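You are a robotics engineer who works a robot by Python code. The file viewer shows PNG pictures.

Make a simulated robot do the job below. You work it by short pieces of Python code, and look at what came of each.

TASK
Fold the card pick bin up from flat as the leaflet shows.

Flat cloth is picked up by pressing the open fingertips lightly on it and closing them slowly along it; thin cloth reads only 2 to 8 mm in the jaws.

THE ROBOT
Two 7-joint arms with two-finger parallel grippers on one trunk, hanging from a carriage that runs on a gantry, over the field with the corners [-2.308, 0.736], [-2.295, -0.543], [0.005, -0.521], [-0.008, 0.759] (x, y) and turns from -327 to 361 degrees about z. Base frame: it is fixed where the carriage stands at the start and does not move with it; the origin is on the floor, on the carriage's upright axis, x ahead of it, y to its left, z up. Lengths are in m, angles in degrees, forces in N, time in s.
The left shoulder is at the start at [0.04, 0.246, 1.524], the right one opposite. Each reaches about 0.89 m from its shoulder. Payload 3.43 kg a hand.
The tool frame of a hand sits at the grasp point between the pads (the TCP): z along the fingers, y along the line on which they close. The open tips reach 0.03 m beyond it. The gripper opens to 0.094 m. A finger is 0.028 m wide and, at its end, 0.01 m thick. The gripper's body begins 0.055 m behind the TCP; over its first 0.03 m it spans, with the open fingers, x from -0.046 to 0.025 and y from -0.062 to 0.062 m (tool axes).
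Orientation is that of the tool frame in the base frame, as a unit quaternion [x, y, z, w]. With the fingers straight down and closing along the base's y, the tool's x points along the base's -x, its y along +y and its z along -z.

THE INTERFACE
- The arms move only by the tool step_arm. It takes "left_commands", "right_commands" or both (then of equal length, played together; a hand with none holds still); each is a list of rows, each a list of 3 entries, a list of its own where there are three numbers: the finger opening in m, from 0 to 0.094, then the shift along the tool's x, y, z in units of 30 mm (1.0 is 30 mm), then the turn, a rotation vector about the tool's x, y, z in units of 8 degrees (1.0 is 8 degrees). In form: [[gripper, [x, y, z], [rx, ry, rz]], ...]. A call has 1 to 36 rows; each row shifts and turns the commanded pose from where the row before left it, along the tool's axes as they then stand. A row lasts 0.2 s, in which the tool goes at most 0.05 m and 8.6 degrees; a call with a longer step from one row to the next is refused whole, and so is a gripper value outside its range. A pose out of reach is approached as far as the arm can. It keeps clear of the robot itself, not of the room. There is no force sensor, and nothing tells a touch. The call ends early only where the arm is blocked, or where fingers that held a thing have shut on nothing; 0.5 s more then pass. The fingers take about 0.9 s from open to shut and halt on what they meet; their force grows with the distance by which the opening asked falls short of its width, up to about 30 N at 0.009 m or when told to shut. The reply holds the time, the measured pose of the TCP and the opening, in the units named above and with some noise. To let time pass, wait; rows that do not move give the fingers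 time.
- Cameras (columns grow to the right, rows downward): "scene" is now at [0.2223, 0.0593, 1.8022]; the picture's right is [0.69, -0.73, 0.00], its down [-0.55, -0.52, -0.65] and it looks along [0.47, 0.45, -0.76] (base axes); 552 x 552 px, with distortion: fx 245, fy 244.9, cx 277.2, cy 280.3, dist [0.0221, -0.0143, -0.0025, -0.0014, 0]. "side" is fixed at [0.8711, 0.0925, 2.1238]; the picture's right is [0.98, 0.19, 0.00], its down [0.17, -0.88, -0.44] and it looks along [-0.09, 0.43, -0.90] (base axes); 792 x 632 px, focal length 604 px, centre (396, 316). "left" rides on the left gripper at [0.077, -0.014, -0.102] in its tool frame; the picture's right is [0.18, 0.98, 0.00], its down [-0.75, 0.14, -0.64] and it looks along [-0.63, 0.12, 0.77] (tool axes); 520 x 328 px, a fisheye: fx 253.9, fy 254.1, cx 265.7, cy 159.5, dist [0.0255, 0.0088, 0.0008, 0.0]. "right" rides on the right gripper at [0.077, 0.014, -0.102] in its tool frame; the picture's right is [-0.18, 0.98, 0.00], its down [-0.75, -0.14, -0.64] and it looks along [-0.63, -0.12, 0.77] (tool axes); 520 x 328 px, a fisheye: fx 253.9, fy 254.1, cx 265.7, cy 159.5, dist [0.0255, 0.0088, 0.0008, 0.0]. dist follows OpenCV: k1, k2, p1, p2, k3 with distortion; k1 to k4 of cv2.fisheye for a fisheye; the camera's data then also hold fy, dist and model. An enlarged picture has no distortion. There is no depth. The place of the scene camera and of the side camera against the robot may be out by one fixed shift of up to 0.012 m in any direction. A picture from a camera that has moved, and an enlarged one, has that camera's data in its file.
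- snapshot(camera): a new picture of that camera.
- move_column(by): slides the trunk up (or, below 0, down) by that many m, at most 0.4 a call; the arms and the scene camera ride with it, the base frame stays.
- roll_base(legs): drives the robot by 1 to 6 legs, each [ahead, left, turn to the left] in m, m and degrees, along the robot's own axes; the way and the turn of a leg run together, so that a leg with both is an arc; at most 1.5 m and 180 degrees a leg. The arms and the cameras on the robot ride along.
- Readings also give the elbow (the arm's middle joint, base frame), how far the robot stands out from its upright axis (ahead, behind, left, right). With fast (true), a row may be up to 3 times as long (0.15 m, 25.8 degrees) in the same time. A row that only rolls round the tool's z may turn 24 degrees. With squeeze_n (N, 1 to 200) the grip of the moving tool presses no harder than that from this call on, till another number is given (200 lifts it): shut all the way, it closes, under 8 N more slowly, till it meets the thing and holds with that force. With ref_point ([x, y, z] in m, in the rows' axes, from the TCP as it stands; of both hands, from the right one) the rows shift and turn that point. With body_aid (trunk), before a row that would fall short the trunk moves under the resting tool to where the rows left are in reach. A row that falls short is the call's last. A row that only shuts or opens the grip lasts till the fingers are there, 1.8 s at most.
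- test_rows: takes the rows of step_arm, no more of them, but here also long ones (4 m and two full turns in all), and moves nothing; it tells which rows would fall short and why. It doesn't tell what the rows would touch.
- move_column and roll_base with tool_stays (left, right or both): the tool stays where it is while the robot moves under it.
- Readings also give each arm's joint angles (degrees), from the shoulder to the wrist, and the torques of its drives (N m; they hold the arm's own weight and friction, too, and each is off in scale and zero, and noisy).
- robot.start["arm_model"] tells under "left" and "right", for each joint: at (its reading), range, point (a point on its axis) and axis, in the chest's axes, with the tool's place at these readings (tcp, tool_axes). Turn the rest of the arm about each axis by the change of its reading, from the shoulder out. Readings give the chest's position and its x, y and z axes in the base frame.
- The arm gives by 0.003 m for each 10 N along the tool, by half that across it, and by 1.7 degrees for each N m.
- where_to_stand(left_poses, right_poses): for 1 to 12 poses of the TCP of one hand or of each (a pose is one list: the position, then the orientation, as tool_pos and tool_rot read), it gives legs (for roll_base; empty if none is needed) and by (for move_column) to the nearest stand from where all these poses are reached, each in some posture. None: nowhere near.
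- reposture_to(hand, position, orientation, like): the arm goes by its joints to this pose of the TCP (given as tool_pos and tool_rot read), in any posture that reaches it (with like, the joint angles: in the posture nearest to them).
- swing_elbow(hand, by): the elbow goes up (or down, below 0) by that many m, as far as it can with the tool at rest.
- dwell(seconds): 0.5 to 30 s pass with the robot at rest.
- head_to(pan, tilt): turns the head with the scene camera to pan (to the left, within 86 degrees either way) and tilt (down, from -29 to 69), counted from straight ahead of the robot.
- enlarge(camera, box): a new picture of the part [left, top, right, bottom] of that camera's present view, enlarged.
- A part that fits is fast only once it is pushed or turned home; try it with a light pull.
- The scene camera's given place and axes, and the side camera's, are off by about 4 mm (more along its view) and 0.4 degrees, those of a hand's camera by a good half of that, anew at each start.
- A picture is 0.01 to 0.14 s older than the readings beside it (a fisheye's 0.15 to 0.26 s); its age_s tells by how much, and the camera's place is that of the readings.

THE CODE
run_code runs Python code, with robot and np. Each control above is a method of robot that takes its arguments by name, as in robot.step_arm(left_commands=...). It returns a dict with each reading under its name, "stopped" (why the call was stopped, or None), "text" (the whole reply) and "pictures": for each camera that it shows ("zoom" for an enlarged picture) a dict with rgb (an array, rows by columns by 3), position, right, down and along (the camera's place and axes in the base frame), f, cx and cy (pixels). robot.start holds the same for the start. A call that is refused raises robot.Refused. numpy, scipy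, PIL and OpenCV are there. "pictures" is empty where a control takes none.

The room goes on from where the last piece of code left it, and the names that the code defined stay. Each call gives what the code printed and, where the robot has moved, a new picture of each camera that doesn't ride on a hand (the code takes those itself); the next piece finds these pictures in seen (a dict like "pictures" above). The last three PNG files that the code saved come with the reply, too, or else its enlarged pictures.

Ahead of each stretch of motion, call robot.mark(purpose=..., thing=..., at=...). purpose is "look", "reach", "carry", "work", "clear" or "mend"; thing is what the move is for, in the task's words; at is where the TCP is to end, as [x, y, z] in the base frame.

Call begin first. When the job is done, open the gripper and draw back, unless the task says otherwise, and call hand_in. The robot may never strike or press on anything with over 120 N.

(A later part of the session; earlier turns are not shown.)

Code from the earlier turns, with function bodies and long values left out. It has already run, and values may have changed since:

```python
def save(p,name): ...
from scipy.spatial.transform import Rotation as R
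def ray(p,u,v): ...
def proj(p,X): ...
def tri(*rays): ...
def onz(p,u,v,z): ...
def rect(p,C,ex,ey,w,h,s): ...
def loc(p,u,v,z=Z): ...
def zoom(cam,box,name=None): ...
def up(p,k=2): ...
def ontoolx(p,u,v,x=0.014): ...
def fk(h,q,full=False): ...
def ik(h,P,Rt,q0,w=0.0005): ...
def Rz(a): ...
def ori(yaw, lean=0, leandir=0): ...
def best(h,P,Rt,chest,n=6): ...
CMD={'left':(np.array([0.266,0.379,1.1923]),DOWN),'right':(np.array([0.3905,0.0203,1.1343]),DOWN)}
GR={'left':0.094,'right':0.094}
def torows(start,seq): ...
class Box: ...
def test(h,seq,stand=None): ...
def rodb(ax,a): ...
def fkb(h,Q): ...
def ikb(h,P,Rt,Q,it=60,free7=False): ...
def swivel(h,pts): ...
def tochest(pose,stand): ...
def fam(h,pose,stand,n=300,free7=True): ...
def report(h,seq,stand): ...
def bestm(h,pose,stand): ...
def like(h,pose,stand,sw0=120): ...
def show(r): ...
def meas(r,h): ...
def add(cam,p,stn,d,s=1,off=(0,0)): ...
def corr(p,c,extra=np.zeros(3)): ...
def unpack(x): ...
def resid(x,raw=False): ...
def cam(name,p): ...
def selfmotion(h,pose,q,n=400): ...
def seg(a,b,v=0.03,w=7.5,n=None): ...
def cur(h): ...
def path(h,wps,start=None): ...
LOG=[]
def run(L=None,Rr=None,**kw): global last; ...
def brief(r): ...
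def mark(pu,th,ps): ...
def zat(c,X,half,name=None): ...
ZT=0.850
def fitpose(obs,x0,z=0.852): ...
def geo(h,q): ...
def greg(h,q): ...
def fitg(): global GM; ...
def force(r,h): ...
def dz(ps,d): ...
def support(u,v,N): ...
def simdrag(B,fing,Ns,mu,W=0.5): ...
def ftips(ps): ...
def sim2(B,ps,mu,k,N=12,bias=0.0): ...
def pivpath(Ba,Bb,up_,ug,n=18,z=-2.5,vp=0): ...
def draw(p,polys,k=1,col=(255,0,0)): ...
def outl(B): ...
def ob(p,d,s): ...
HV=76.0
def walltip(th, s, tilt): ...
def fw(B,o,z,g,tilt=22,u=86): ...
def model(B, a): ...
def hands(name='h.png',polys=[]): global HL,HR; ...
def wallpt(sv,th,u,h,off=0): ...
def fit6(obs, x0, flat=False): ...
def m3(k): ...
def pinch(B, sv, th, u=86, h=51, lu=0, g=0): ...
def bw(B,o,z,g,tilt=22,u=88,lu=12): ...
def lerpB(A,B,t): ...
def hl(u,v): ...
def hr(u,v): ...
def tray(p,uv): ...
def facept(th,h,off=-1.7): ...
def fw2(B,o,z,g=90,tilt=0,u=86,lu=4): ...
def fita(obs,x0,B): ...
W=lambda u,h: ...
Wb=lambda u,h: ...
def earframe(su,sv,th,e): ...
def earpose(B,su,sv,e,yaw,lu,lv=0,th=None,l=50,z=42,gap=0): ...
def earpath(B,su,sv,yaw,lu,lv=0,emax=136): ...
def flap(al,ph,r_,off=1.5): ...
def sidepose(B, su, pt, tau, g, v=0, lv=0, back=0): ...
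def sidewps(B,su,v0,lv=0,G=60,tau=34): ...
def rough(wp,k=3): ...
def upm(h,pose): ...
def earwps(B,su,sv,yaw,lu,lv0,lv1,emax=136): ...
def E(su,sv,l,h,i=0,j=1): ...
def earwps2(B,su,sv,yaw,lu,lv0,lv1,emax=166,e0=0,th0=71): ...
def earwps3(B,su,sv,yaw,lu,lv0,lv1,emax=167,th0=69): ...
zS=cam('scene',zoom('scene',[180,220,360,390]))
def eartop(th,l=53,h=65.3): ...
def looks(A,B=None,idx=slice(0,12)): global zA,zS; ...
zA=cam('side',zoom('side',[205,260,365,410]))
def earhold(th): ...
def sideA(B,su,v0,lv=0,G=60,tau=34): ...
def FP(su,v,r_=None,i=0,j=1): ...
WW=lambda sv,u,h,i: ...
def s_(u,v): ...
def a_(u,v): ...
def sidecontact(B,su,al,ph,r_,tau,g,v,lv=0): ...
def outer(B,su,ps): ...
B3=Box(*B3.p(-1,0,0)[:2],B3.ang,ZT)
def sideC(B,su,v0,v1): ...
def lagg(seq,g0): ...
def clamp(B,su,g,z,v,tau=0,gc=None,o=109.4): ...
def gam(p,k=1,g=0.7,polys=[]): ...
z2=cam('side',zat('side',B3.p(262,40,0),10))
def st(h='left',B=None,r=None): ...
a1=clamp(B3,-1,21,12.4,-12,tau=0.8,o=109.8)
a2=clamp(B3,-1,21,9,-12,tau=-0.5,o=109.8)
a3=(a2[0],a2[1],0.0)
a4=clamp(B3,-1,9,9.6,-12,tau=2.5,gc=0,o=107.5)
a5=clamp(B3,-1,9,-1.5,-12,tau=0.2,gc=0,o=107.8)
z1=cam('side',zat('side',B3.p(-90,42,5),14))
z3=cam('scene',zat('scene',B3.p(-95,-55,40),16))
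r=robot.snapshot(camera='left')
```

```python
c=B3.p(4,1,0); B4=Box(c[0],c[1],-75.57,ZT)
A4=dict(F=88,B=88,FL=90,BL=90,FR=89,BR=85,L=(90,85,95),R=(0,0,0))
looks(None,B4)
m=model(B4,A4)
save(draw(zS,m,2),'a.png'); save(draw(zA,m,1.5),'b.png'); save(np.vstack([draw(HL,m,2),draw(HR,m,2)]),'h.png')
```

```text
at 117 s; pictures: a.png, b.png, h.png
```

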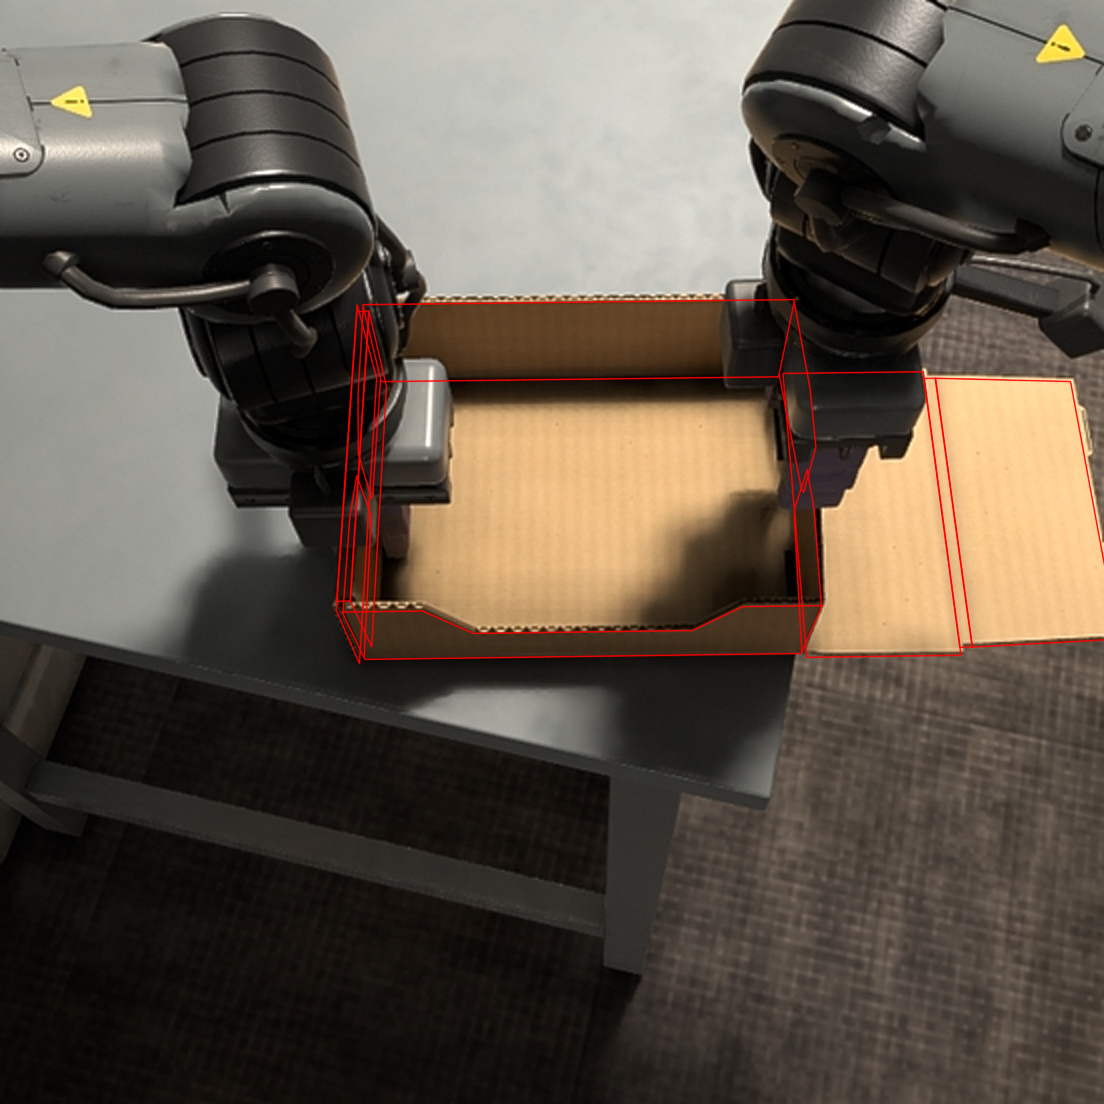

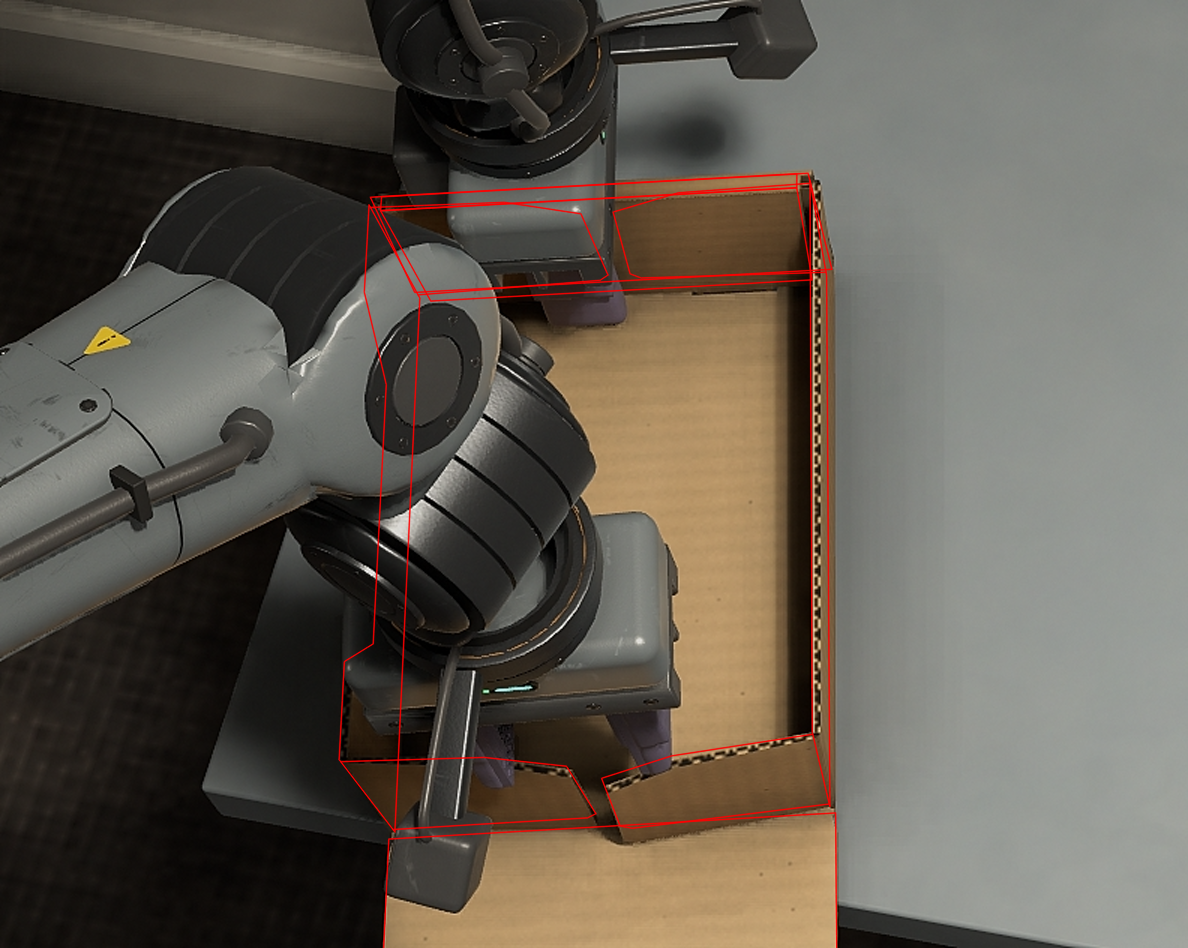

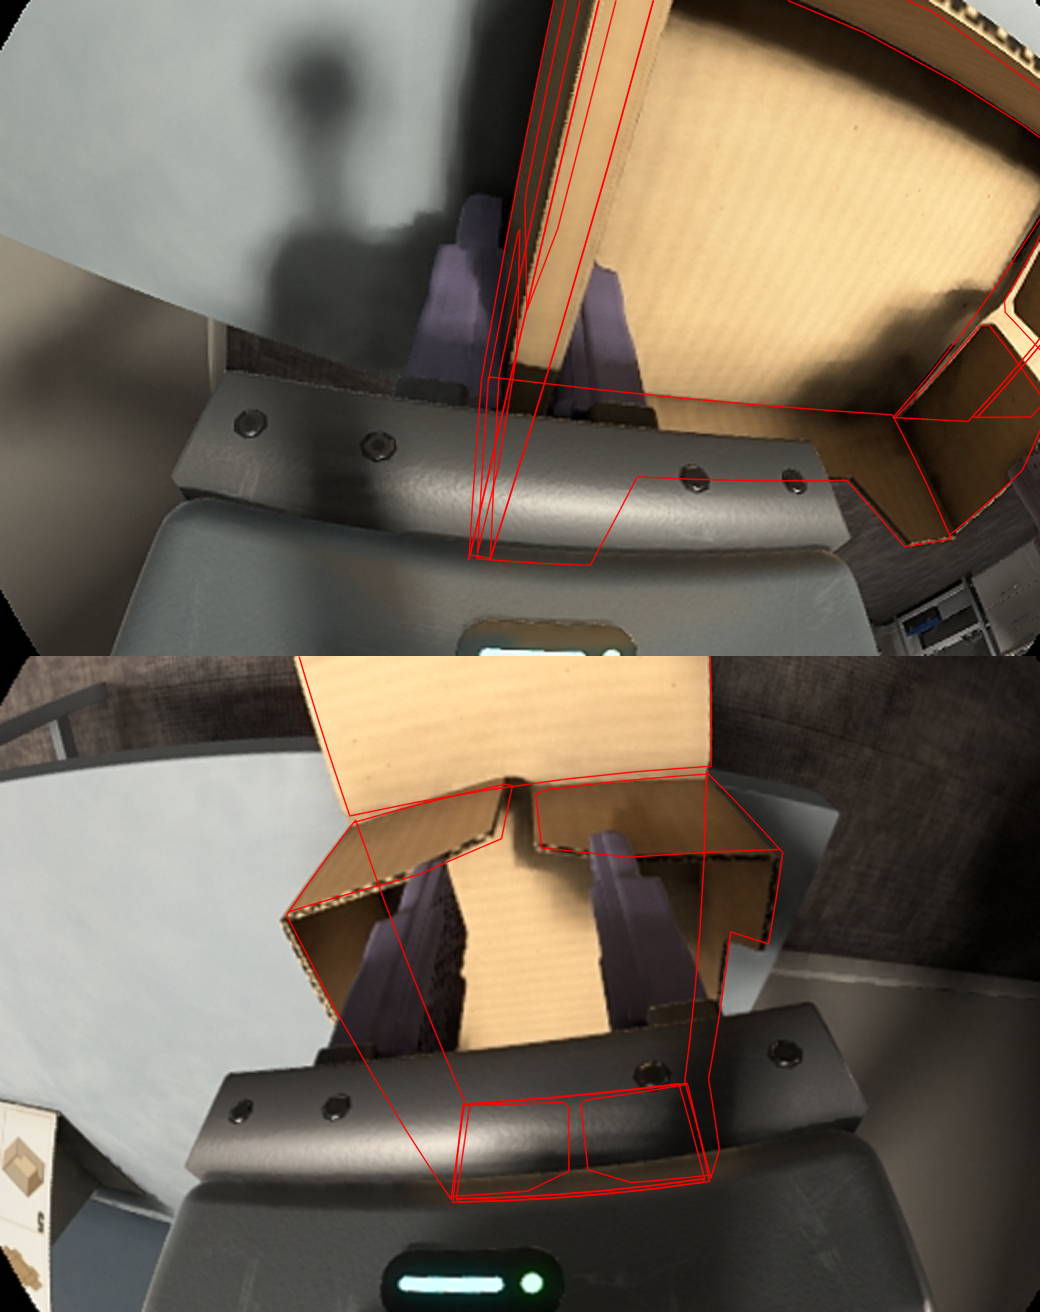

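```python
c=B3.p(4.2,1.6,0); B4=Box(c[0],c[1],-75.57,ZT)
Ps=[meas(r,'right') for r in LOG[-4:]]
CMD['right']=(np.array([0.5408,0.4915,0.9490]),R.concatenate([p[1] for p in Ps]).mean()); GR['right']=0.0408
print(GR)
lv=-8
r0=cur('right'); r1=dz(r0,22)
pre=sidepose(B4,1,(274,6),34,60,0,lv,9)
pre0=sidepose(B4,1,(268,45),32,60,0,lv,9)
ap=seg(r0,r1,n=2)+seg(r1,pre0,0.03,w=8.2)+seg(pre0,pre,0.02)
sA=path('right',sideA(B4,1,0,lv),start=pre)
KB=[(67,12,45,-3),(74,13,45,-2),(81,15,45,-1),(87,17,44.5,0),(91,23,44,0),(91,34,43.5,0),(91,47,43,0),(91,61,43,0),(90.5,75,43,0),(90,89,43,0)]
wB=[(sidecontact(B4,1,al,ph,r_,34,60,0,l_),0.02) for al,ph,r_,l_ in KB]
sB=path('right',wB,start=sA[-1])
print(len(ap),len(sA),len(sB))
print(test('right',ap+sA)['text'])
for p_ in ap+sA+sB:
    i_=B4.inv(p_[0]+p_[1].apply([0,-p_[2]/2,.03])); print(np.round(i_),np.round(outer(B4,1,p_)),round(p_[2]*1000),upm('right',p_))
```

```text
{'left': np.float64(0.0), 'right': 0.0408}
17 16 10
every row is in reach
[101.  20.  80.] [102. -21.  80.] 41 23/73
[101.  20.  91.] [102. -21.  91.] 41 24/73
[115.  21.  86.] [122. -21.  84.] 42 24/77
[129.  22.  82.] [141. -20.  77.] 44 27/80
[143.  23.  77.] [161. -18.  70.] 46 29/82
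[157.  23.  73.] [180. -17.  63.] 47 30/84
[171.  22.  69.] [200. -15.  56.] 49 32/85
[185.  21.  65.] [219. -13.  49.] 50 33/85
[199.  19.  61.] [237. -11.  42.] 52 35/84
[214.  16.  57.] [256.  -9.  35.] 54 36/82
[228.  13.  53.] [274.  -6.  28.] 55 37/80
[244.   9.  49.] [292.  -3.  22.] 57 38/76
[259.   5.  44.] [309.  -0.  15.] 58 38/72
[276.   0.  40.] [327.   3.   9.] 60 37/66
[278.   0.  27.] [328.   3.  -5.] 60 37/63
[280.   0.  14.] [330.   3. -19.] 60 38/61
[281.   0.   1.] [331.   3. -32.] 60 39/58
[278.   0.  -9.] [328.   3. -42.] 60 39/56
[275.   0. -19.] [325.   3. -52.] 60 40/55
[261.   0. -21.] [311.   3. -54.] 60 40/57
[259.   0. -16.] [309.   3. -49.] 60 40/58
[259.   0.  -1.] [308.   3. -35.] 60 39/61
[255.   0.  17.] [304.   3. -16.] 60 39/64
[250.   0.  28.] [300.   3.  -6.] 60 39/66
[245.   0.  39.] [295.   3.   5.] 60 39/68
[238.   0.  49.] [288.   3.  16.] 60 39/70
[231.   0.  60.] [281.   3.  26.] 60 38/72
[221.   0.  70.] [271.   3.  37.] 60 39/74
[211.   0.  80.] [261.   3.  47.] 60 39/76
[202.   0.  88.] [251.   3.  54.] 60 38/77
[192.   0.  95.] [242.   2.  62.] 60 38/78
[181.   0. 101.] [231.   2.  68.] 60 38/78
[170.   0. 108.] [219.   2.  74.] 60 37/78
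[154.  -0. 113.] [204.   1.  79.] 60 37/78
[139.   0. 117.] [189.   1.  83.] 60 36/78
[122.  -0. 120.] [172.   0.  87.] 60 36/77
[107.   0. 120.] [157.  -0.  86.] 60 36/77
[ 94.  -0. 118.] [144.  -0.  85.] 60 36/77
[ 85.   0. 115.] [135.  -0.  81.] 60 37/77
[ 77.   0. 108.] [127.  -0.  74.] 60 37/76
[ 66.  -0. 103.] [116.  -0.  69.] 60 37/76
[62. -0. 93.] [112.  -0.  59.] 60 38/75
[60. -0. 82.] [110.  -0.  49.] 60 38/74
at 117 s; pictures: scene, side
```

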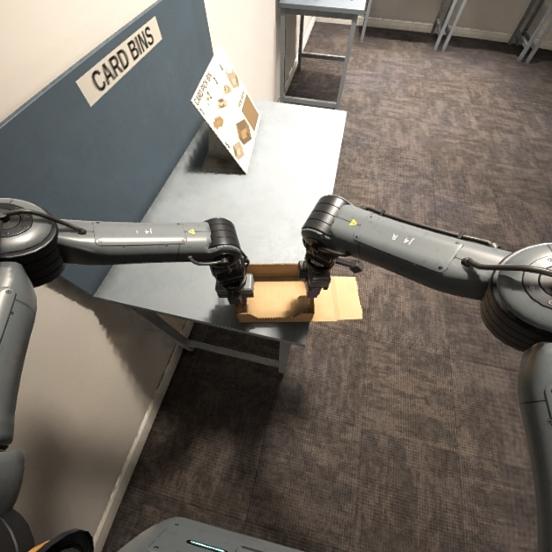

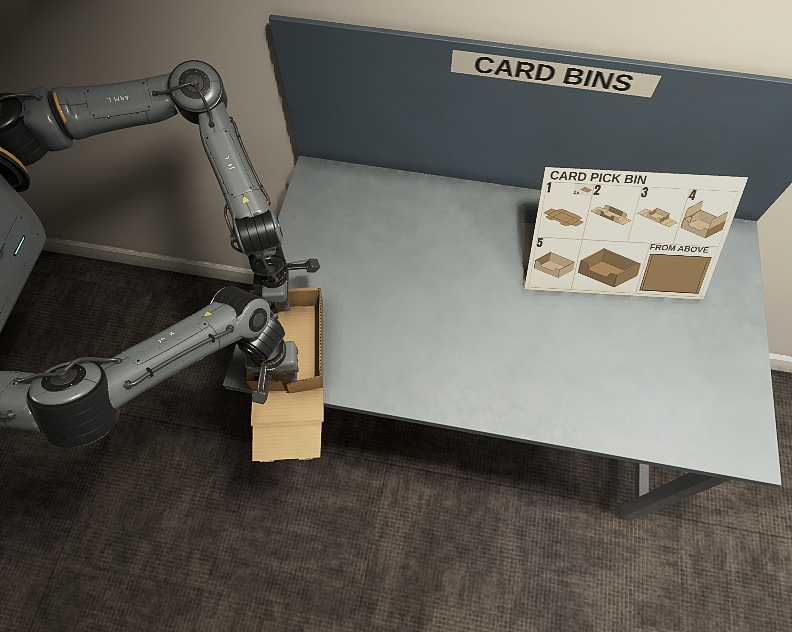

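```python
r1=dz(r0,26)
ap=seg(r0,r1,n=2)+seg(r1,pre0,0.03,w=8.2)+seg(pre0,pre,0.02)
mark('reach','right side flap',pre)
run(L=[dz(a5,1.5)],Rr=ap,squeeze_n=200); st('left',B4); st('right',B4)
A4=dict(F=86,B=86,FL=90,BL=90,FR=89,BR=83,L=(90,85,95),R=(0,0,0))
looks(None,B4); m=model(B4,A4)
save(draw(zS,m,2),'a.png'); save(draw(zA,m,1.5),'b.png'); save(np.vstack([draw(HL,m,2),draw(HR,m,2)]),'h.png')
```

```text
t 121.4 chest [-0.0069, 0.4888, 1.2891]
left [0.4779 0.6892 0.8848] err mm [ 1.6 -2.1  4.8] deg [-0.8 -0.4 -0.1] g 0.0132 
   q [90.8, 31.9, -116.9, 93.8, -62.5, -0.9, -15.8] tq [16.14, 0.55, 6.64, -0.5, 0.47, 0.69, -0.13] elb [0.3253, 0.9015, 1.2797]
right [0.5937 0.2784 0.8603] err mm [-0.8  1.4  1.4] deg [-0.   0.   0.2] g 0.0608 
   q [85.2, 33.6, -127.0, 62.7, -26.6, 40.1, -55.8] tq [25.01, 1.32, 6.7, -2.77, 0.84, 0.36, 0.04] elb [0.3364, 0.085, 1.2445]
left tip [-104.6  -12.4    4.8] g 13.2 lean u,v [-1.1 -0.2] F [-0.5  2.   8.8]
right tip [304.8   1.1 -14.3] g 60.8 lean u,v [34.2 -9. ] F [-1.5 -0.5 -3.9]
at 121 s; pictures: scene, side, a.png, b.png, h.png
```

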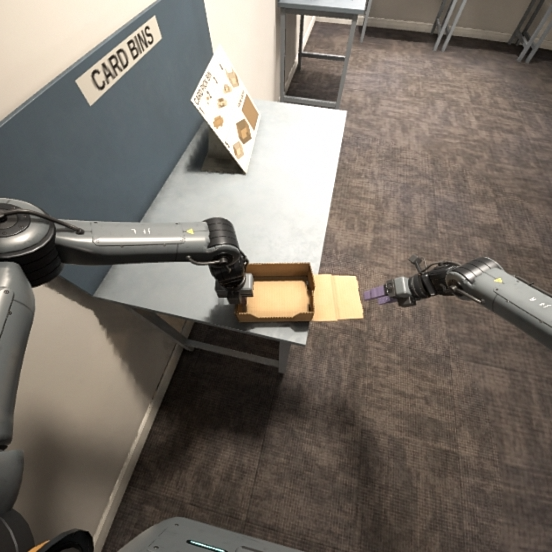

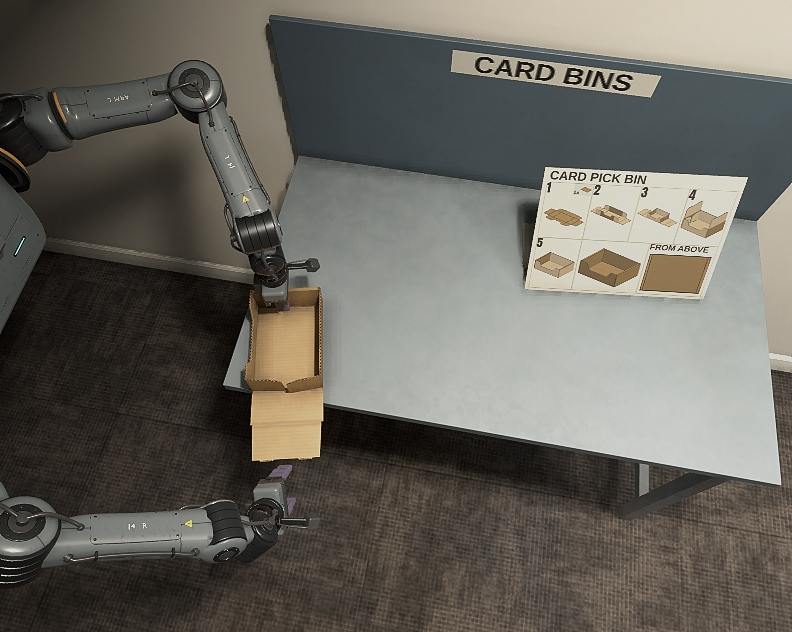

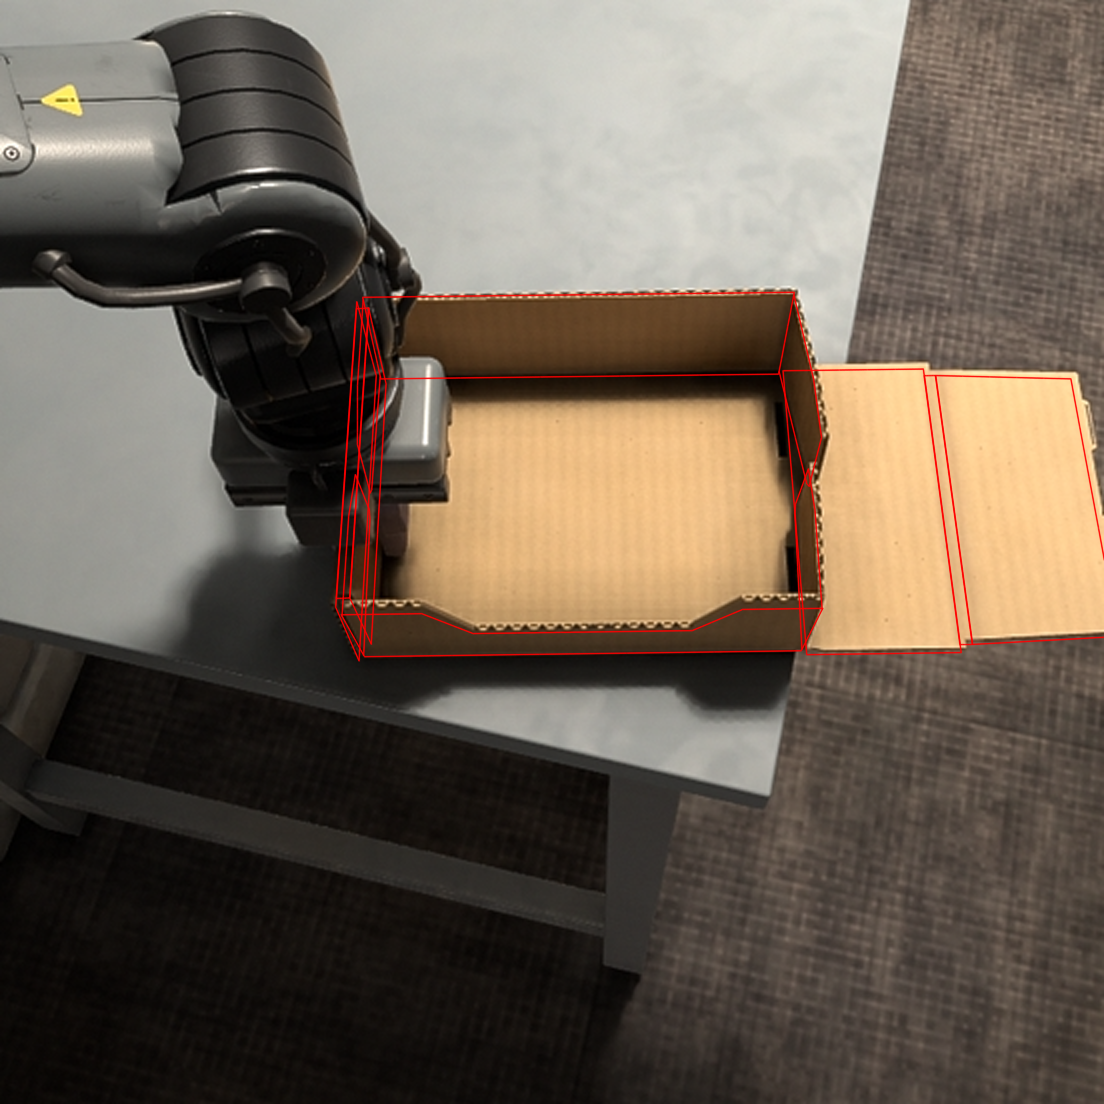

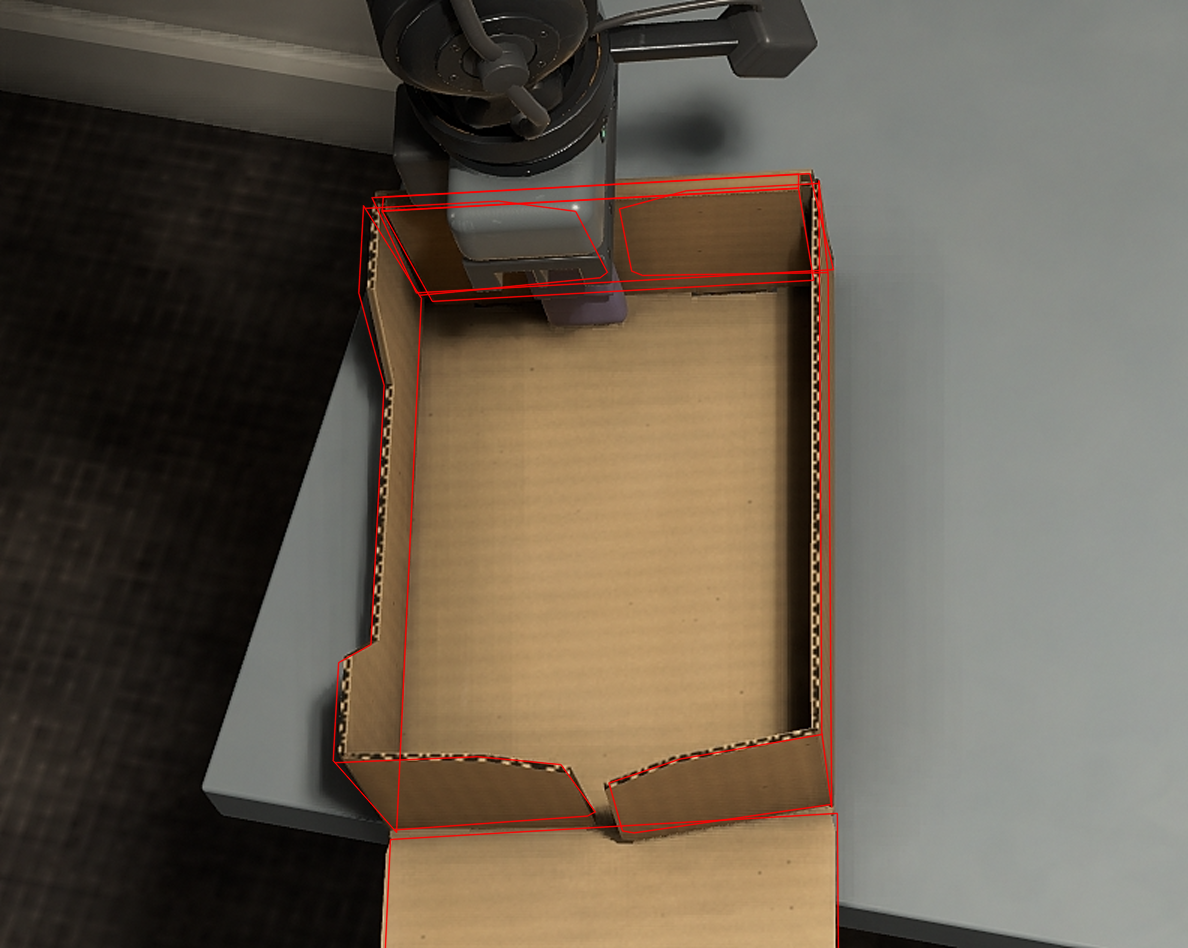

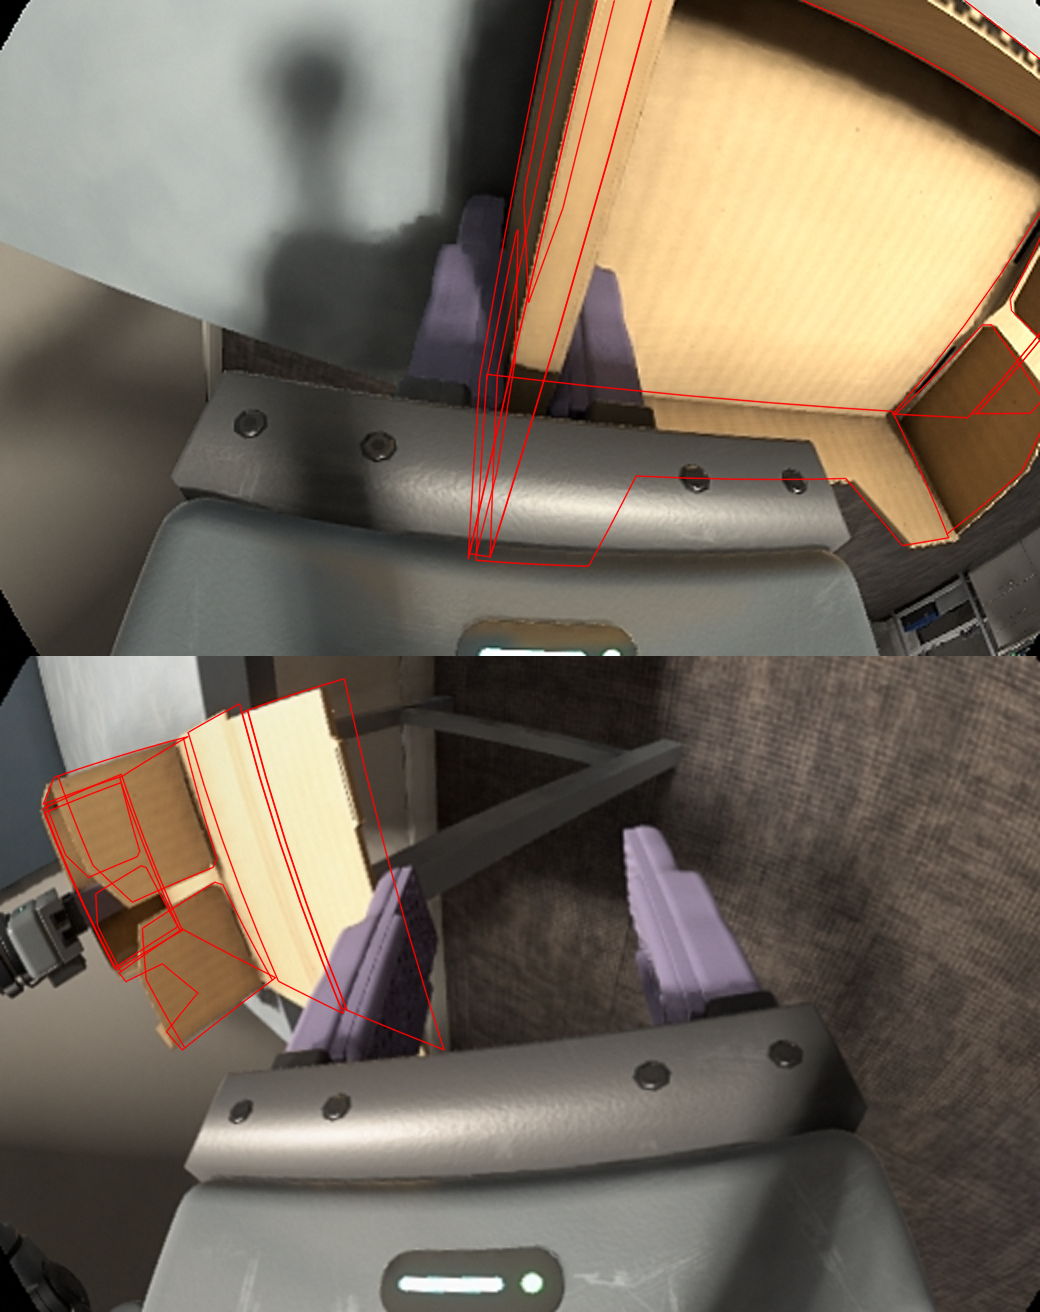

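```python
S_=lambda x,y:(zS,(x/2,y/2)); A_=lambda x,y:(zA,(x/1.5,y/1.5)); HR_=lambda x,y:(HR,(x/2,(y-656)/2)); HL_=lambda x,y:(HL,(x/2,y/2))
def wt(u,sv,k,h=73.5): return lambda a:(u,sv*(HV+h*np.cos(np.radians(a[k]))),1.5+h*np.sin(np.radians(a[k])))
obs=[(*S_(343,604),wt(-105,-1,0)),(*S_(821,597),wt(105,-1,0)),(*S_(795,290),wt(105,1,1)),(*S_(1077,372),(259.1,71,3)),(*S_(928,363),(181.9,78,3)),(*S_(964,647),(181.9,-78,3)),
(*A_(376,207),wt(-105,-1,0)),(*A_(342,755),wt(105,-1,0)),(*A_(816,731),wt(105,1,1)),(*A_(816,182),wt(-105,1,1)),(*A_(389,384),wt(-50,-1,0,39.5)),(*A_(376,640),wt(50,-1,0,39.5)),
(*HR_(320,688),(259.1,71,3)),(*HL_(908,546),wt(70,-1,0))]
x=fit6(obs,[c[0],c[1],-75.57,0,0,0,88,88])
Q=Rz(x[2])*R.from_rotvec(np.radians([x[4],x[5],0])); cc=np.array([x[0],x[1],ZT+x[3]/1000])
for p_ in [(-107.5,0,0),(107.5,0,0),(259,0,0)]: print(B4.inv(cc+Q.apply(np.array(p_)/1000)))
```

```text
fit [  0.5168   0.5895 -75.7573   1.5495   0.3474  -1.1657  89.3245  86.8008] res [1.2 0.3 0.2 0.5 0.2 1.2 0.9 0.2 1.2 0.6 0.8 0.7 1.2 0.7]
[-106.3749    0.6529   -0.6374]
[108.5794  -0.0632   3.7364]
[260.0472  -0.5678   6.8184]
at 121 s; pictures: none, as the robot has not moved
```

```python
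c=B4.p(0.6,0.0,0); B5=Box(c[0],c[1],-75.72,ZT)
CMD['right']=(CMD['right'][0]+np.array([-.0004,.0007,.0007]),CMD['right'][1])
def rotabout(ps,P,axis,deg):
    Q=R.from_rotvec(np.radians(deg)*axis); return (P+Q.apply(ps[0]-P),Q*ps[1],ps[2])
ev=(B5.p(0,1000,0)-B5.p(0,0,0))
l0=cur('left'); l1=rotabout(l0,B5.p(-107.5,0,0),ev,1.5)
print(B5.inv(l0[0]),B5.inv(l1[0]))
sA=path('right',sideA(B5,1,0,lv))
wB=[(sidecontact(B5,1,al,ph,r_,34,60,0,l_),0.02) for al,ph,r_,l_ in KB]
sB=path('right',wB,start=sA[-1])
mark('work','right side flap',sB[-1])
run(L=[l1],Rr=sA+sB[:7]); st('left',B5); st('right',B5)
A4=dict(F=89,B=87,FL=90,BL=90,FR=90,BR=90,L=(90,85,95),R=(90,24,23))
def lk(A,B):
    looks(None,B); m=model(B,A)
    save(draw(zS,m,2),'a.png'); save(draw(zA,m,1.5),'b.png'); save(np.vstack([draw(HL,m,2),draw(HR,m,2)]),'h.png')
lk(A4,B5)
```

```text
[-108.1688  -13.8824   29.9998] [-107.3833  -13.8824   30.007 ]
t 126.4 chest [-0.0075, 0.4879, 1.2904]
left [0.4771 0.6897 0.8848] err mm [ 0.6 -0.8  4.8] deg [-1.1 -0.4  0. ] g 0.0132 
   q [90.7, 30.9, -117.1, 93.2, -63.3, -1.0, -15.2] tq [17.63, -0.27, 6.87, -0.34, 0.41, 0.43, -0.2] elb [0.3276, 0.8939, 1.2793]
right [0.5451 0.4757 0.9658] err mm [-0.7  1.3 -0.1] deg [-0.1  0.3 -0.1] g 0.0606 
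   q [94.3, 21.7, -117.1, 77.5, -38.7, 32.1, -35.8] tq [23.79, -0.85, 9.16, -0.89, 1.62, 0.55, 0.01] elb [0.3647, 0.1536, 1.3005]
left tip [-106.5  -13.4    4.8] g 13.2 lean u,v [ 0.1 -0.1] F [-1.   1.5  7. ]
right tip [100.9  -0.5  90.9] g 60.6 lean u,v [34.   0.3] F [-1.2 -5.8 -0.8]
at 126 s; pictures: scene, side, a.png, b.png, h.png
```

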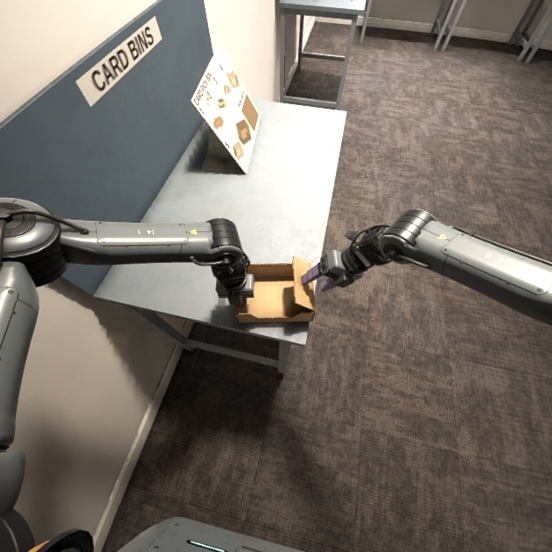

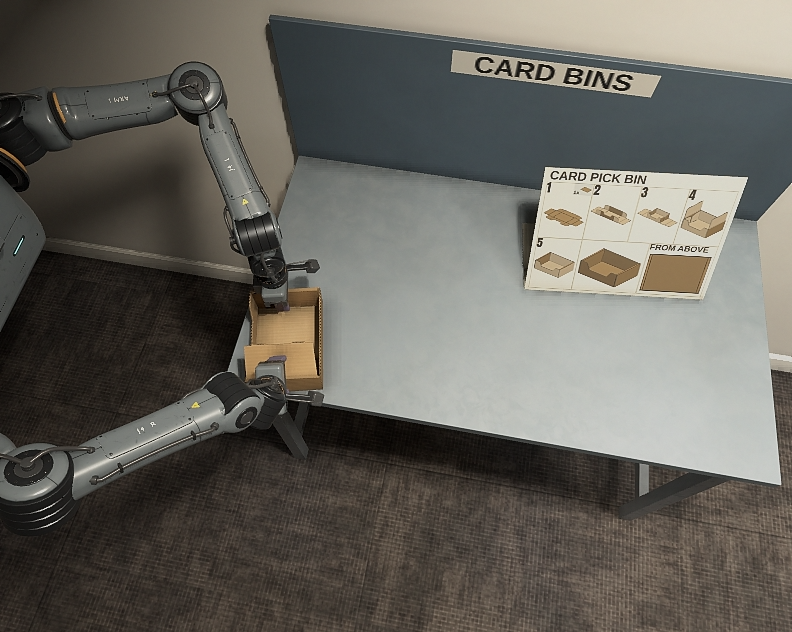

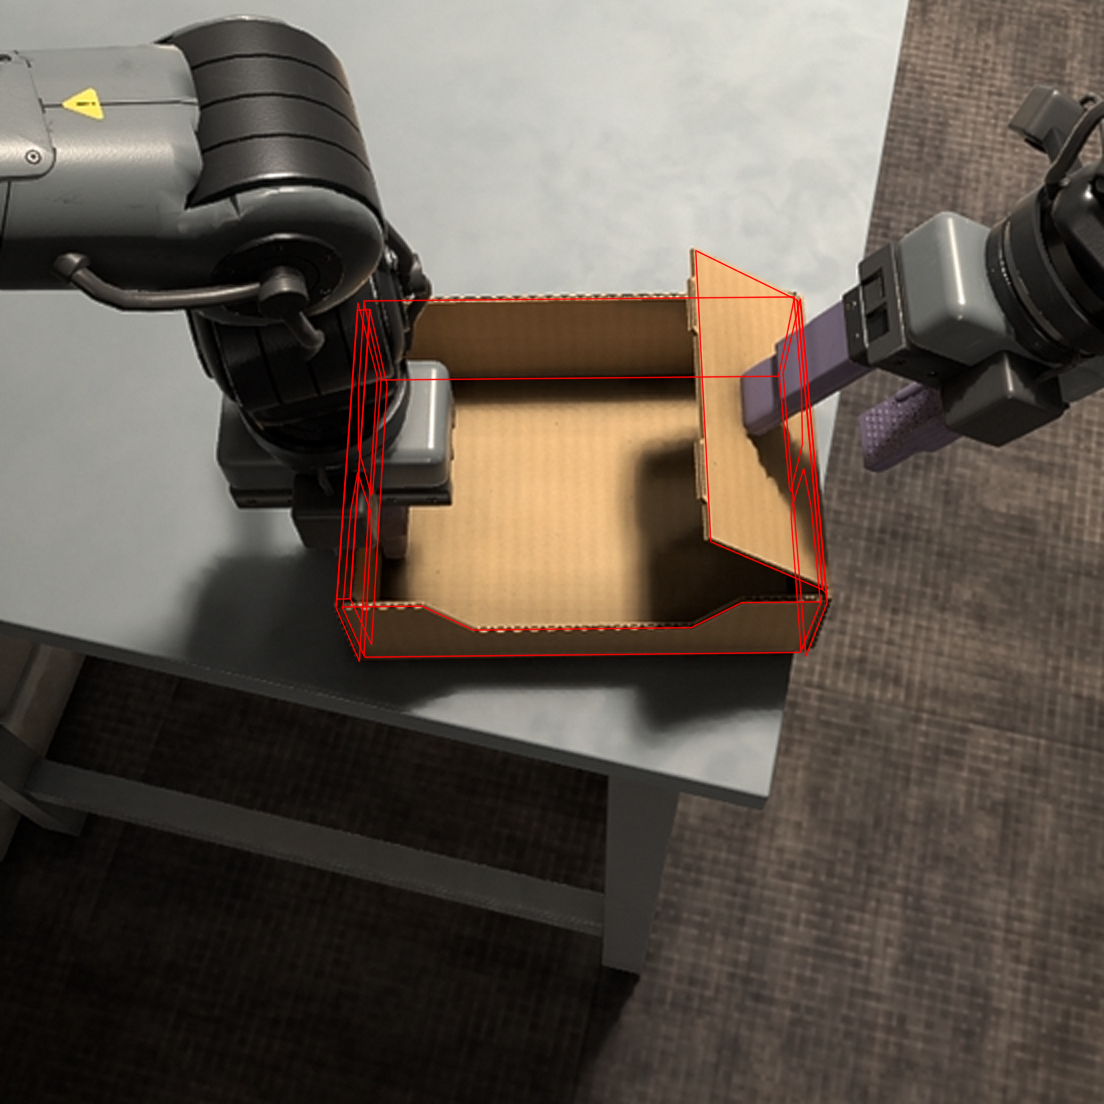

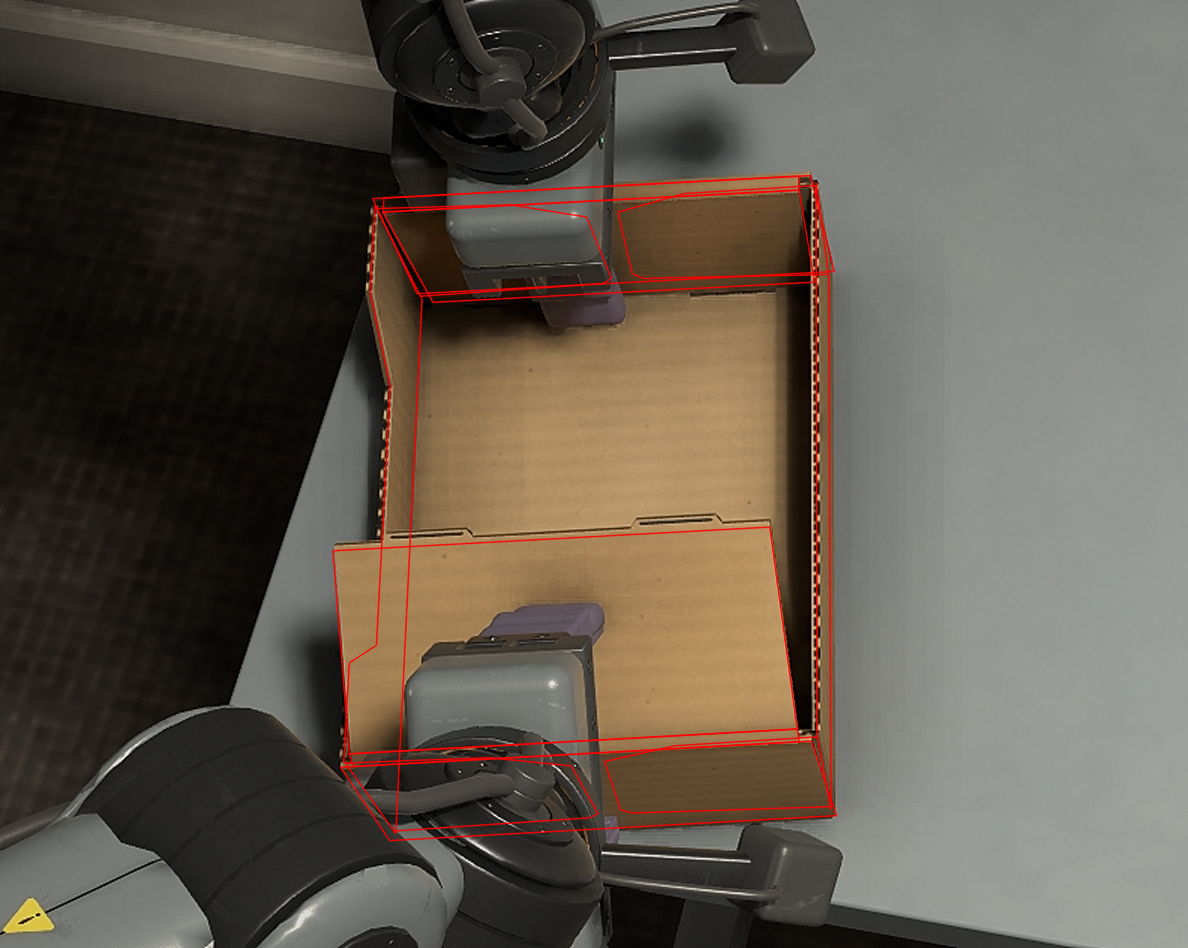

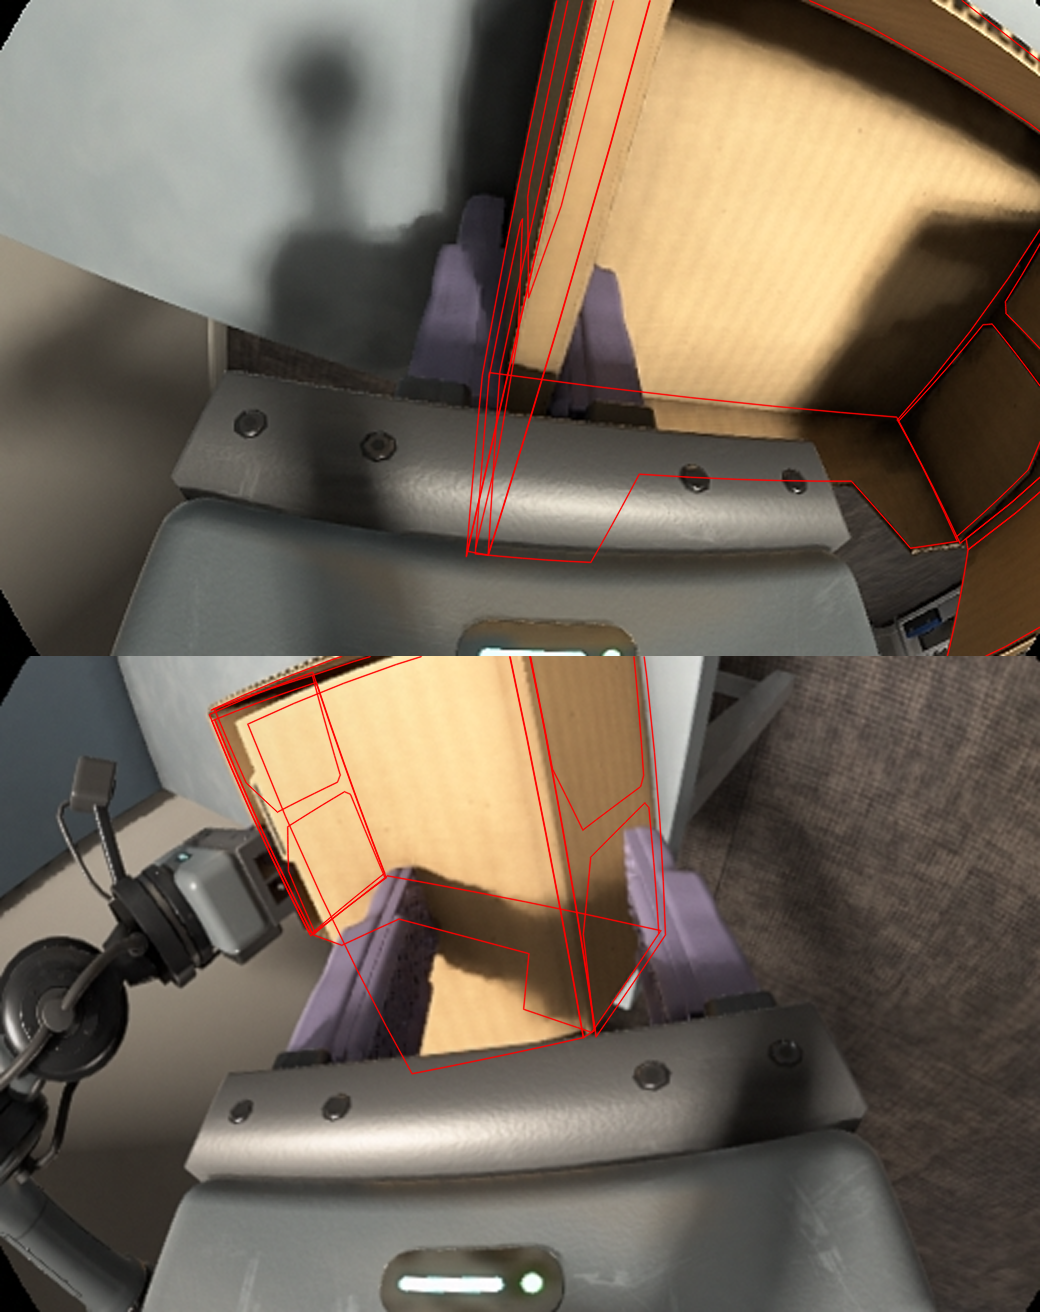

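```python
K=[(99,31.5,43,110),(109,28,44,110),(119,24,45,110),(129,20,46,110),(138,16,48,110),(145,11.5,52,110.2),(150,7,58,110.8),(154,3,65,111.8)]
sC=[]
for ph,tau,r_,o in K:
    ps=sidecontact(B5,1,90,ph,r_,tau,0,0); g=(o-outer(B5,1,ps)[0])/np.cos(np.radians(tau)); sC.append(sidecontact(B5,1,90,ph,r_,tau,g,0))
sC+=[clamp(B5,1,40,11,0,tau=0.3,o=112.3),clamp(B5,1,35,8,0,tau=-0.7,o=112.4),clamp(B5,1,28,7.5,0,tau=-0.7,o=112.4)]
for p_ in sB[7:]+sC:
    i_=B5.inv(p_[0]+p_[1].apply([0,-p_[2]/2,.03])); print(np.round(i_,1),np.round(outer(B5,1,p_),1),round(p_[2]*1000,1),upm('right',p_))
seqC=sB[7:]+lagg(sC,0.060)
print(test('right',seqC)['text'])
```

```text
[ 65.8   0.  102.5] [115.5   0.   69. ] 60.0 37/76
[61.9 -0.  92.8] [111.6  -0.   59.3] 60.0 38/75
[60.3  0.  82.4] [110.1   0.   48.9] 60.0 38/74
[60.2  0.  74.6] [110.   -0.   44.1] 58.4 37/74
[60.5  0.  66.5] [110.   -0.   40.2] 56.0 36/73
[62.2  0.  58.4] [110.   -0.   37.2] 52.3 34/73
[65.4  0.  50.7] [110.   -0.   34.5] 47.5 33/72
[68.7  0.  43.4] [110.    0.   31.5] 43.0 31/71
[70.7 -0.  36. ] [110.2  -0.   27.9] 40.3 29/70
[71.4 -0.  28. ] [110.8  -0.   23.1] 39.7 26/68
[71.8  0.  19.5] [111.8  -0.   17.4] 40.0 23/65
[72.3 -0.  11.1] [112.3  -0.   10.9] 40.0 21/63
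[77.4 -0.   7.8] [112.4  -0.    8.2] 35.0 20/62
[84.4 -0.   7.3] [112.4  -0.    7.7] 28.0 21/62
every row is in reach
at 126 s; pictures: scene, side
```

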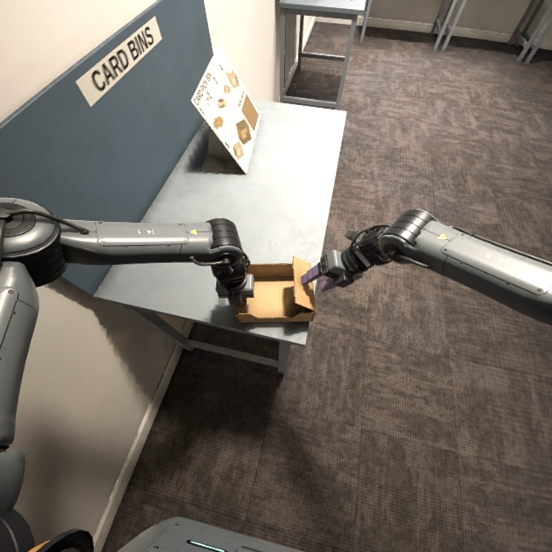

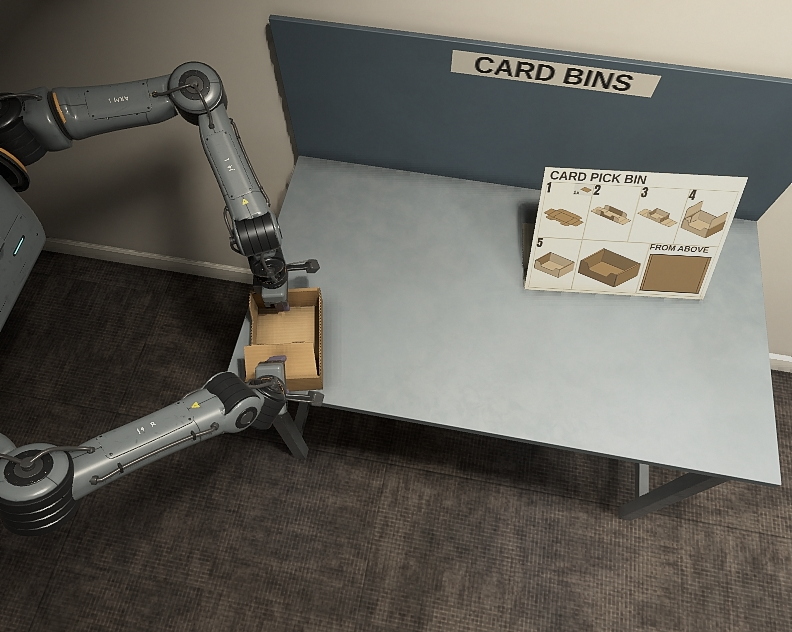

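```python
seqC=sB[7:]+lagg(sC[:-1],0.060); seqC[-1]=clamp(B5,1,37,8,0,tau=-0.7,o=112.4)
mark('work','right inner wall',seqC[-1])
run(Rr=seqC); st('left',B5); st('right',B5)
A4=dict(F=89,B=87,FL=90,BL=90,FR=90,BR=90,L=(90,85,95),R=(90,80,80))
lk(A4,B5)
```

```text
t 129.3 chest [-0.0076, 0.4883, 1.2903]
left [0.4771 0.6896 0.8848] err mm [ 0.6 -0.9  4.8] deg [-1.  -0.4 -0.1] g 0.0132 
   q [90.7, 30.7, -117.1, 93.1, -63.4, -1.0, -15.1] tq [17.52, 1.79, 6.59, -0.09, 0.22, 0.09, -0.11] elb [0.3252, 0.8934, 1.2788]
right [0.5396 0.5011 0.8882] err mm [0.1 1.9 0.2] deg [0.2 0.1 0.2] g 0.0374 
   q [93.8, -4.6, -128.9, 64.3, -55.5, 19.3, -29.3] tq [23.65, 1.17, 4.74, -4.05, -0.21, -0.21, 0.01] elb [0.3699, 0.3055, 1.2967]
left tip [-106.4  -13.4    4.8] g 13.2 lean u,v [ 0.2 -0.1] F [-1.6  0.3  7.4]
right tip [92.   0.5  8.2] g 37.4 lean u,v [-0.5  0.1] F [-2.8  0.9  1.3]
at 129 s; pictures: scene, side, a.png, b.png, h.png
```

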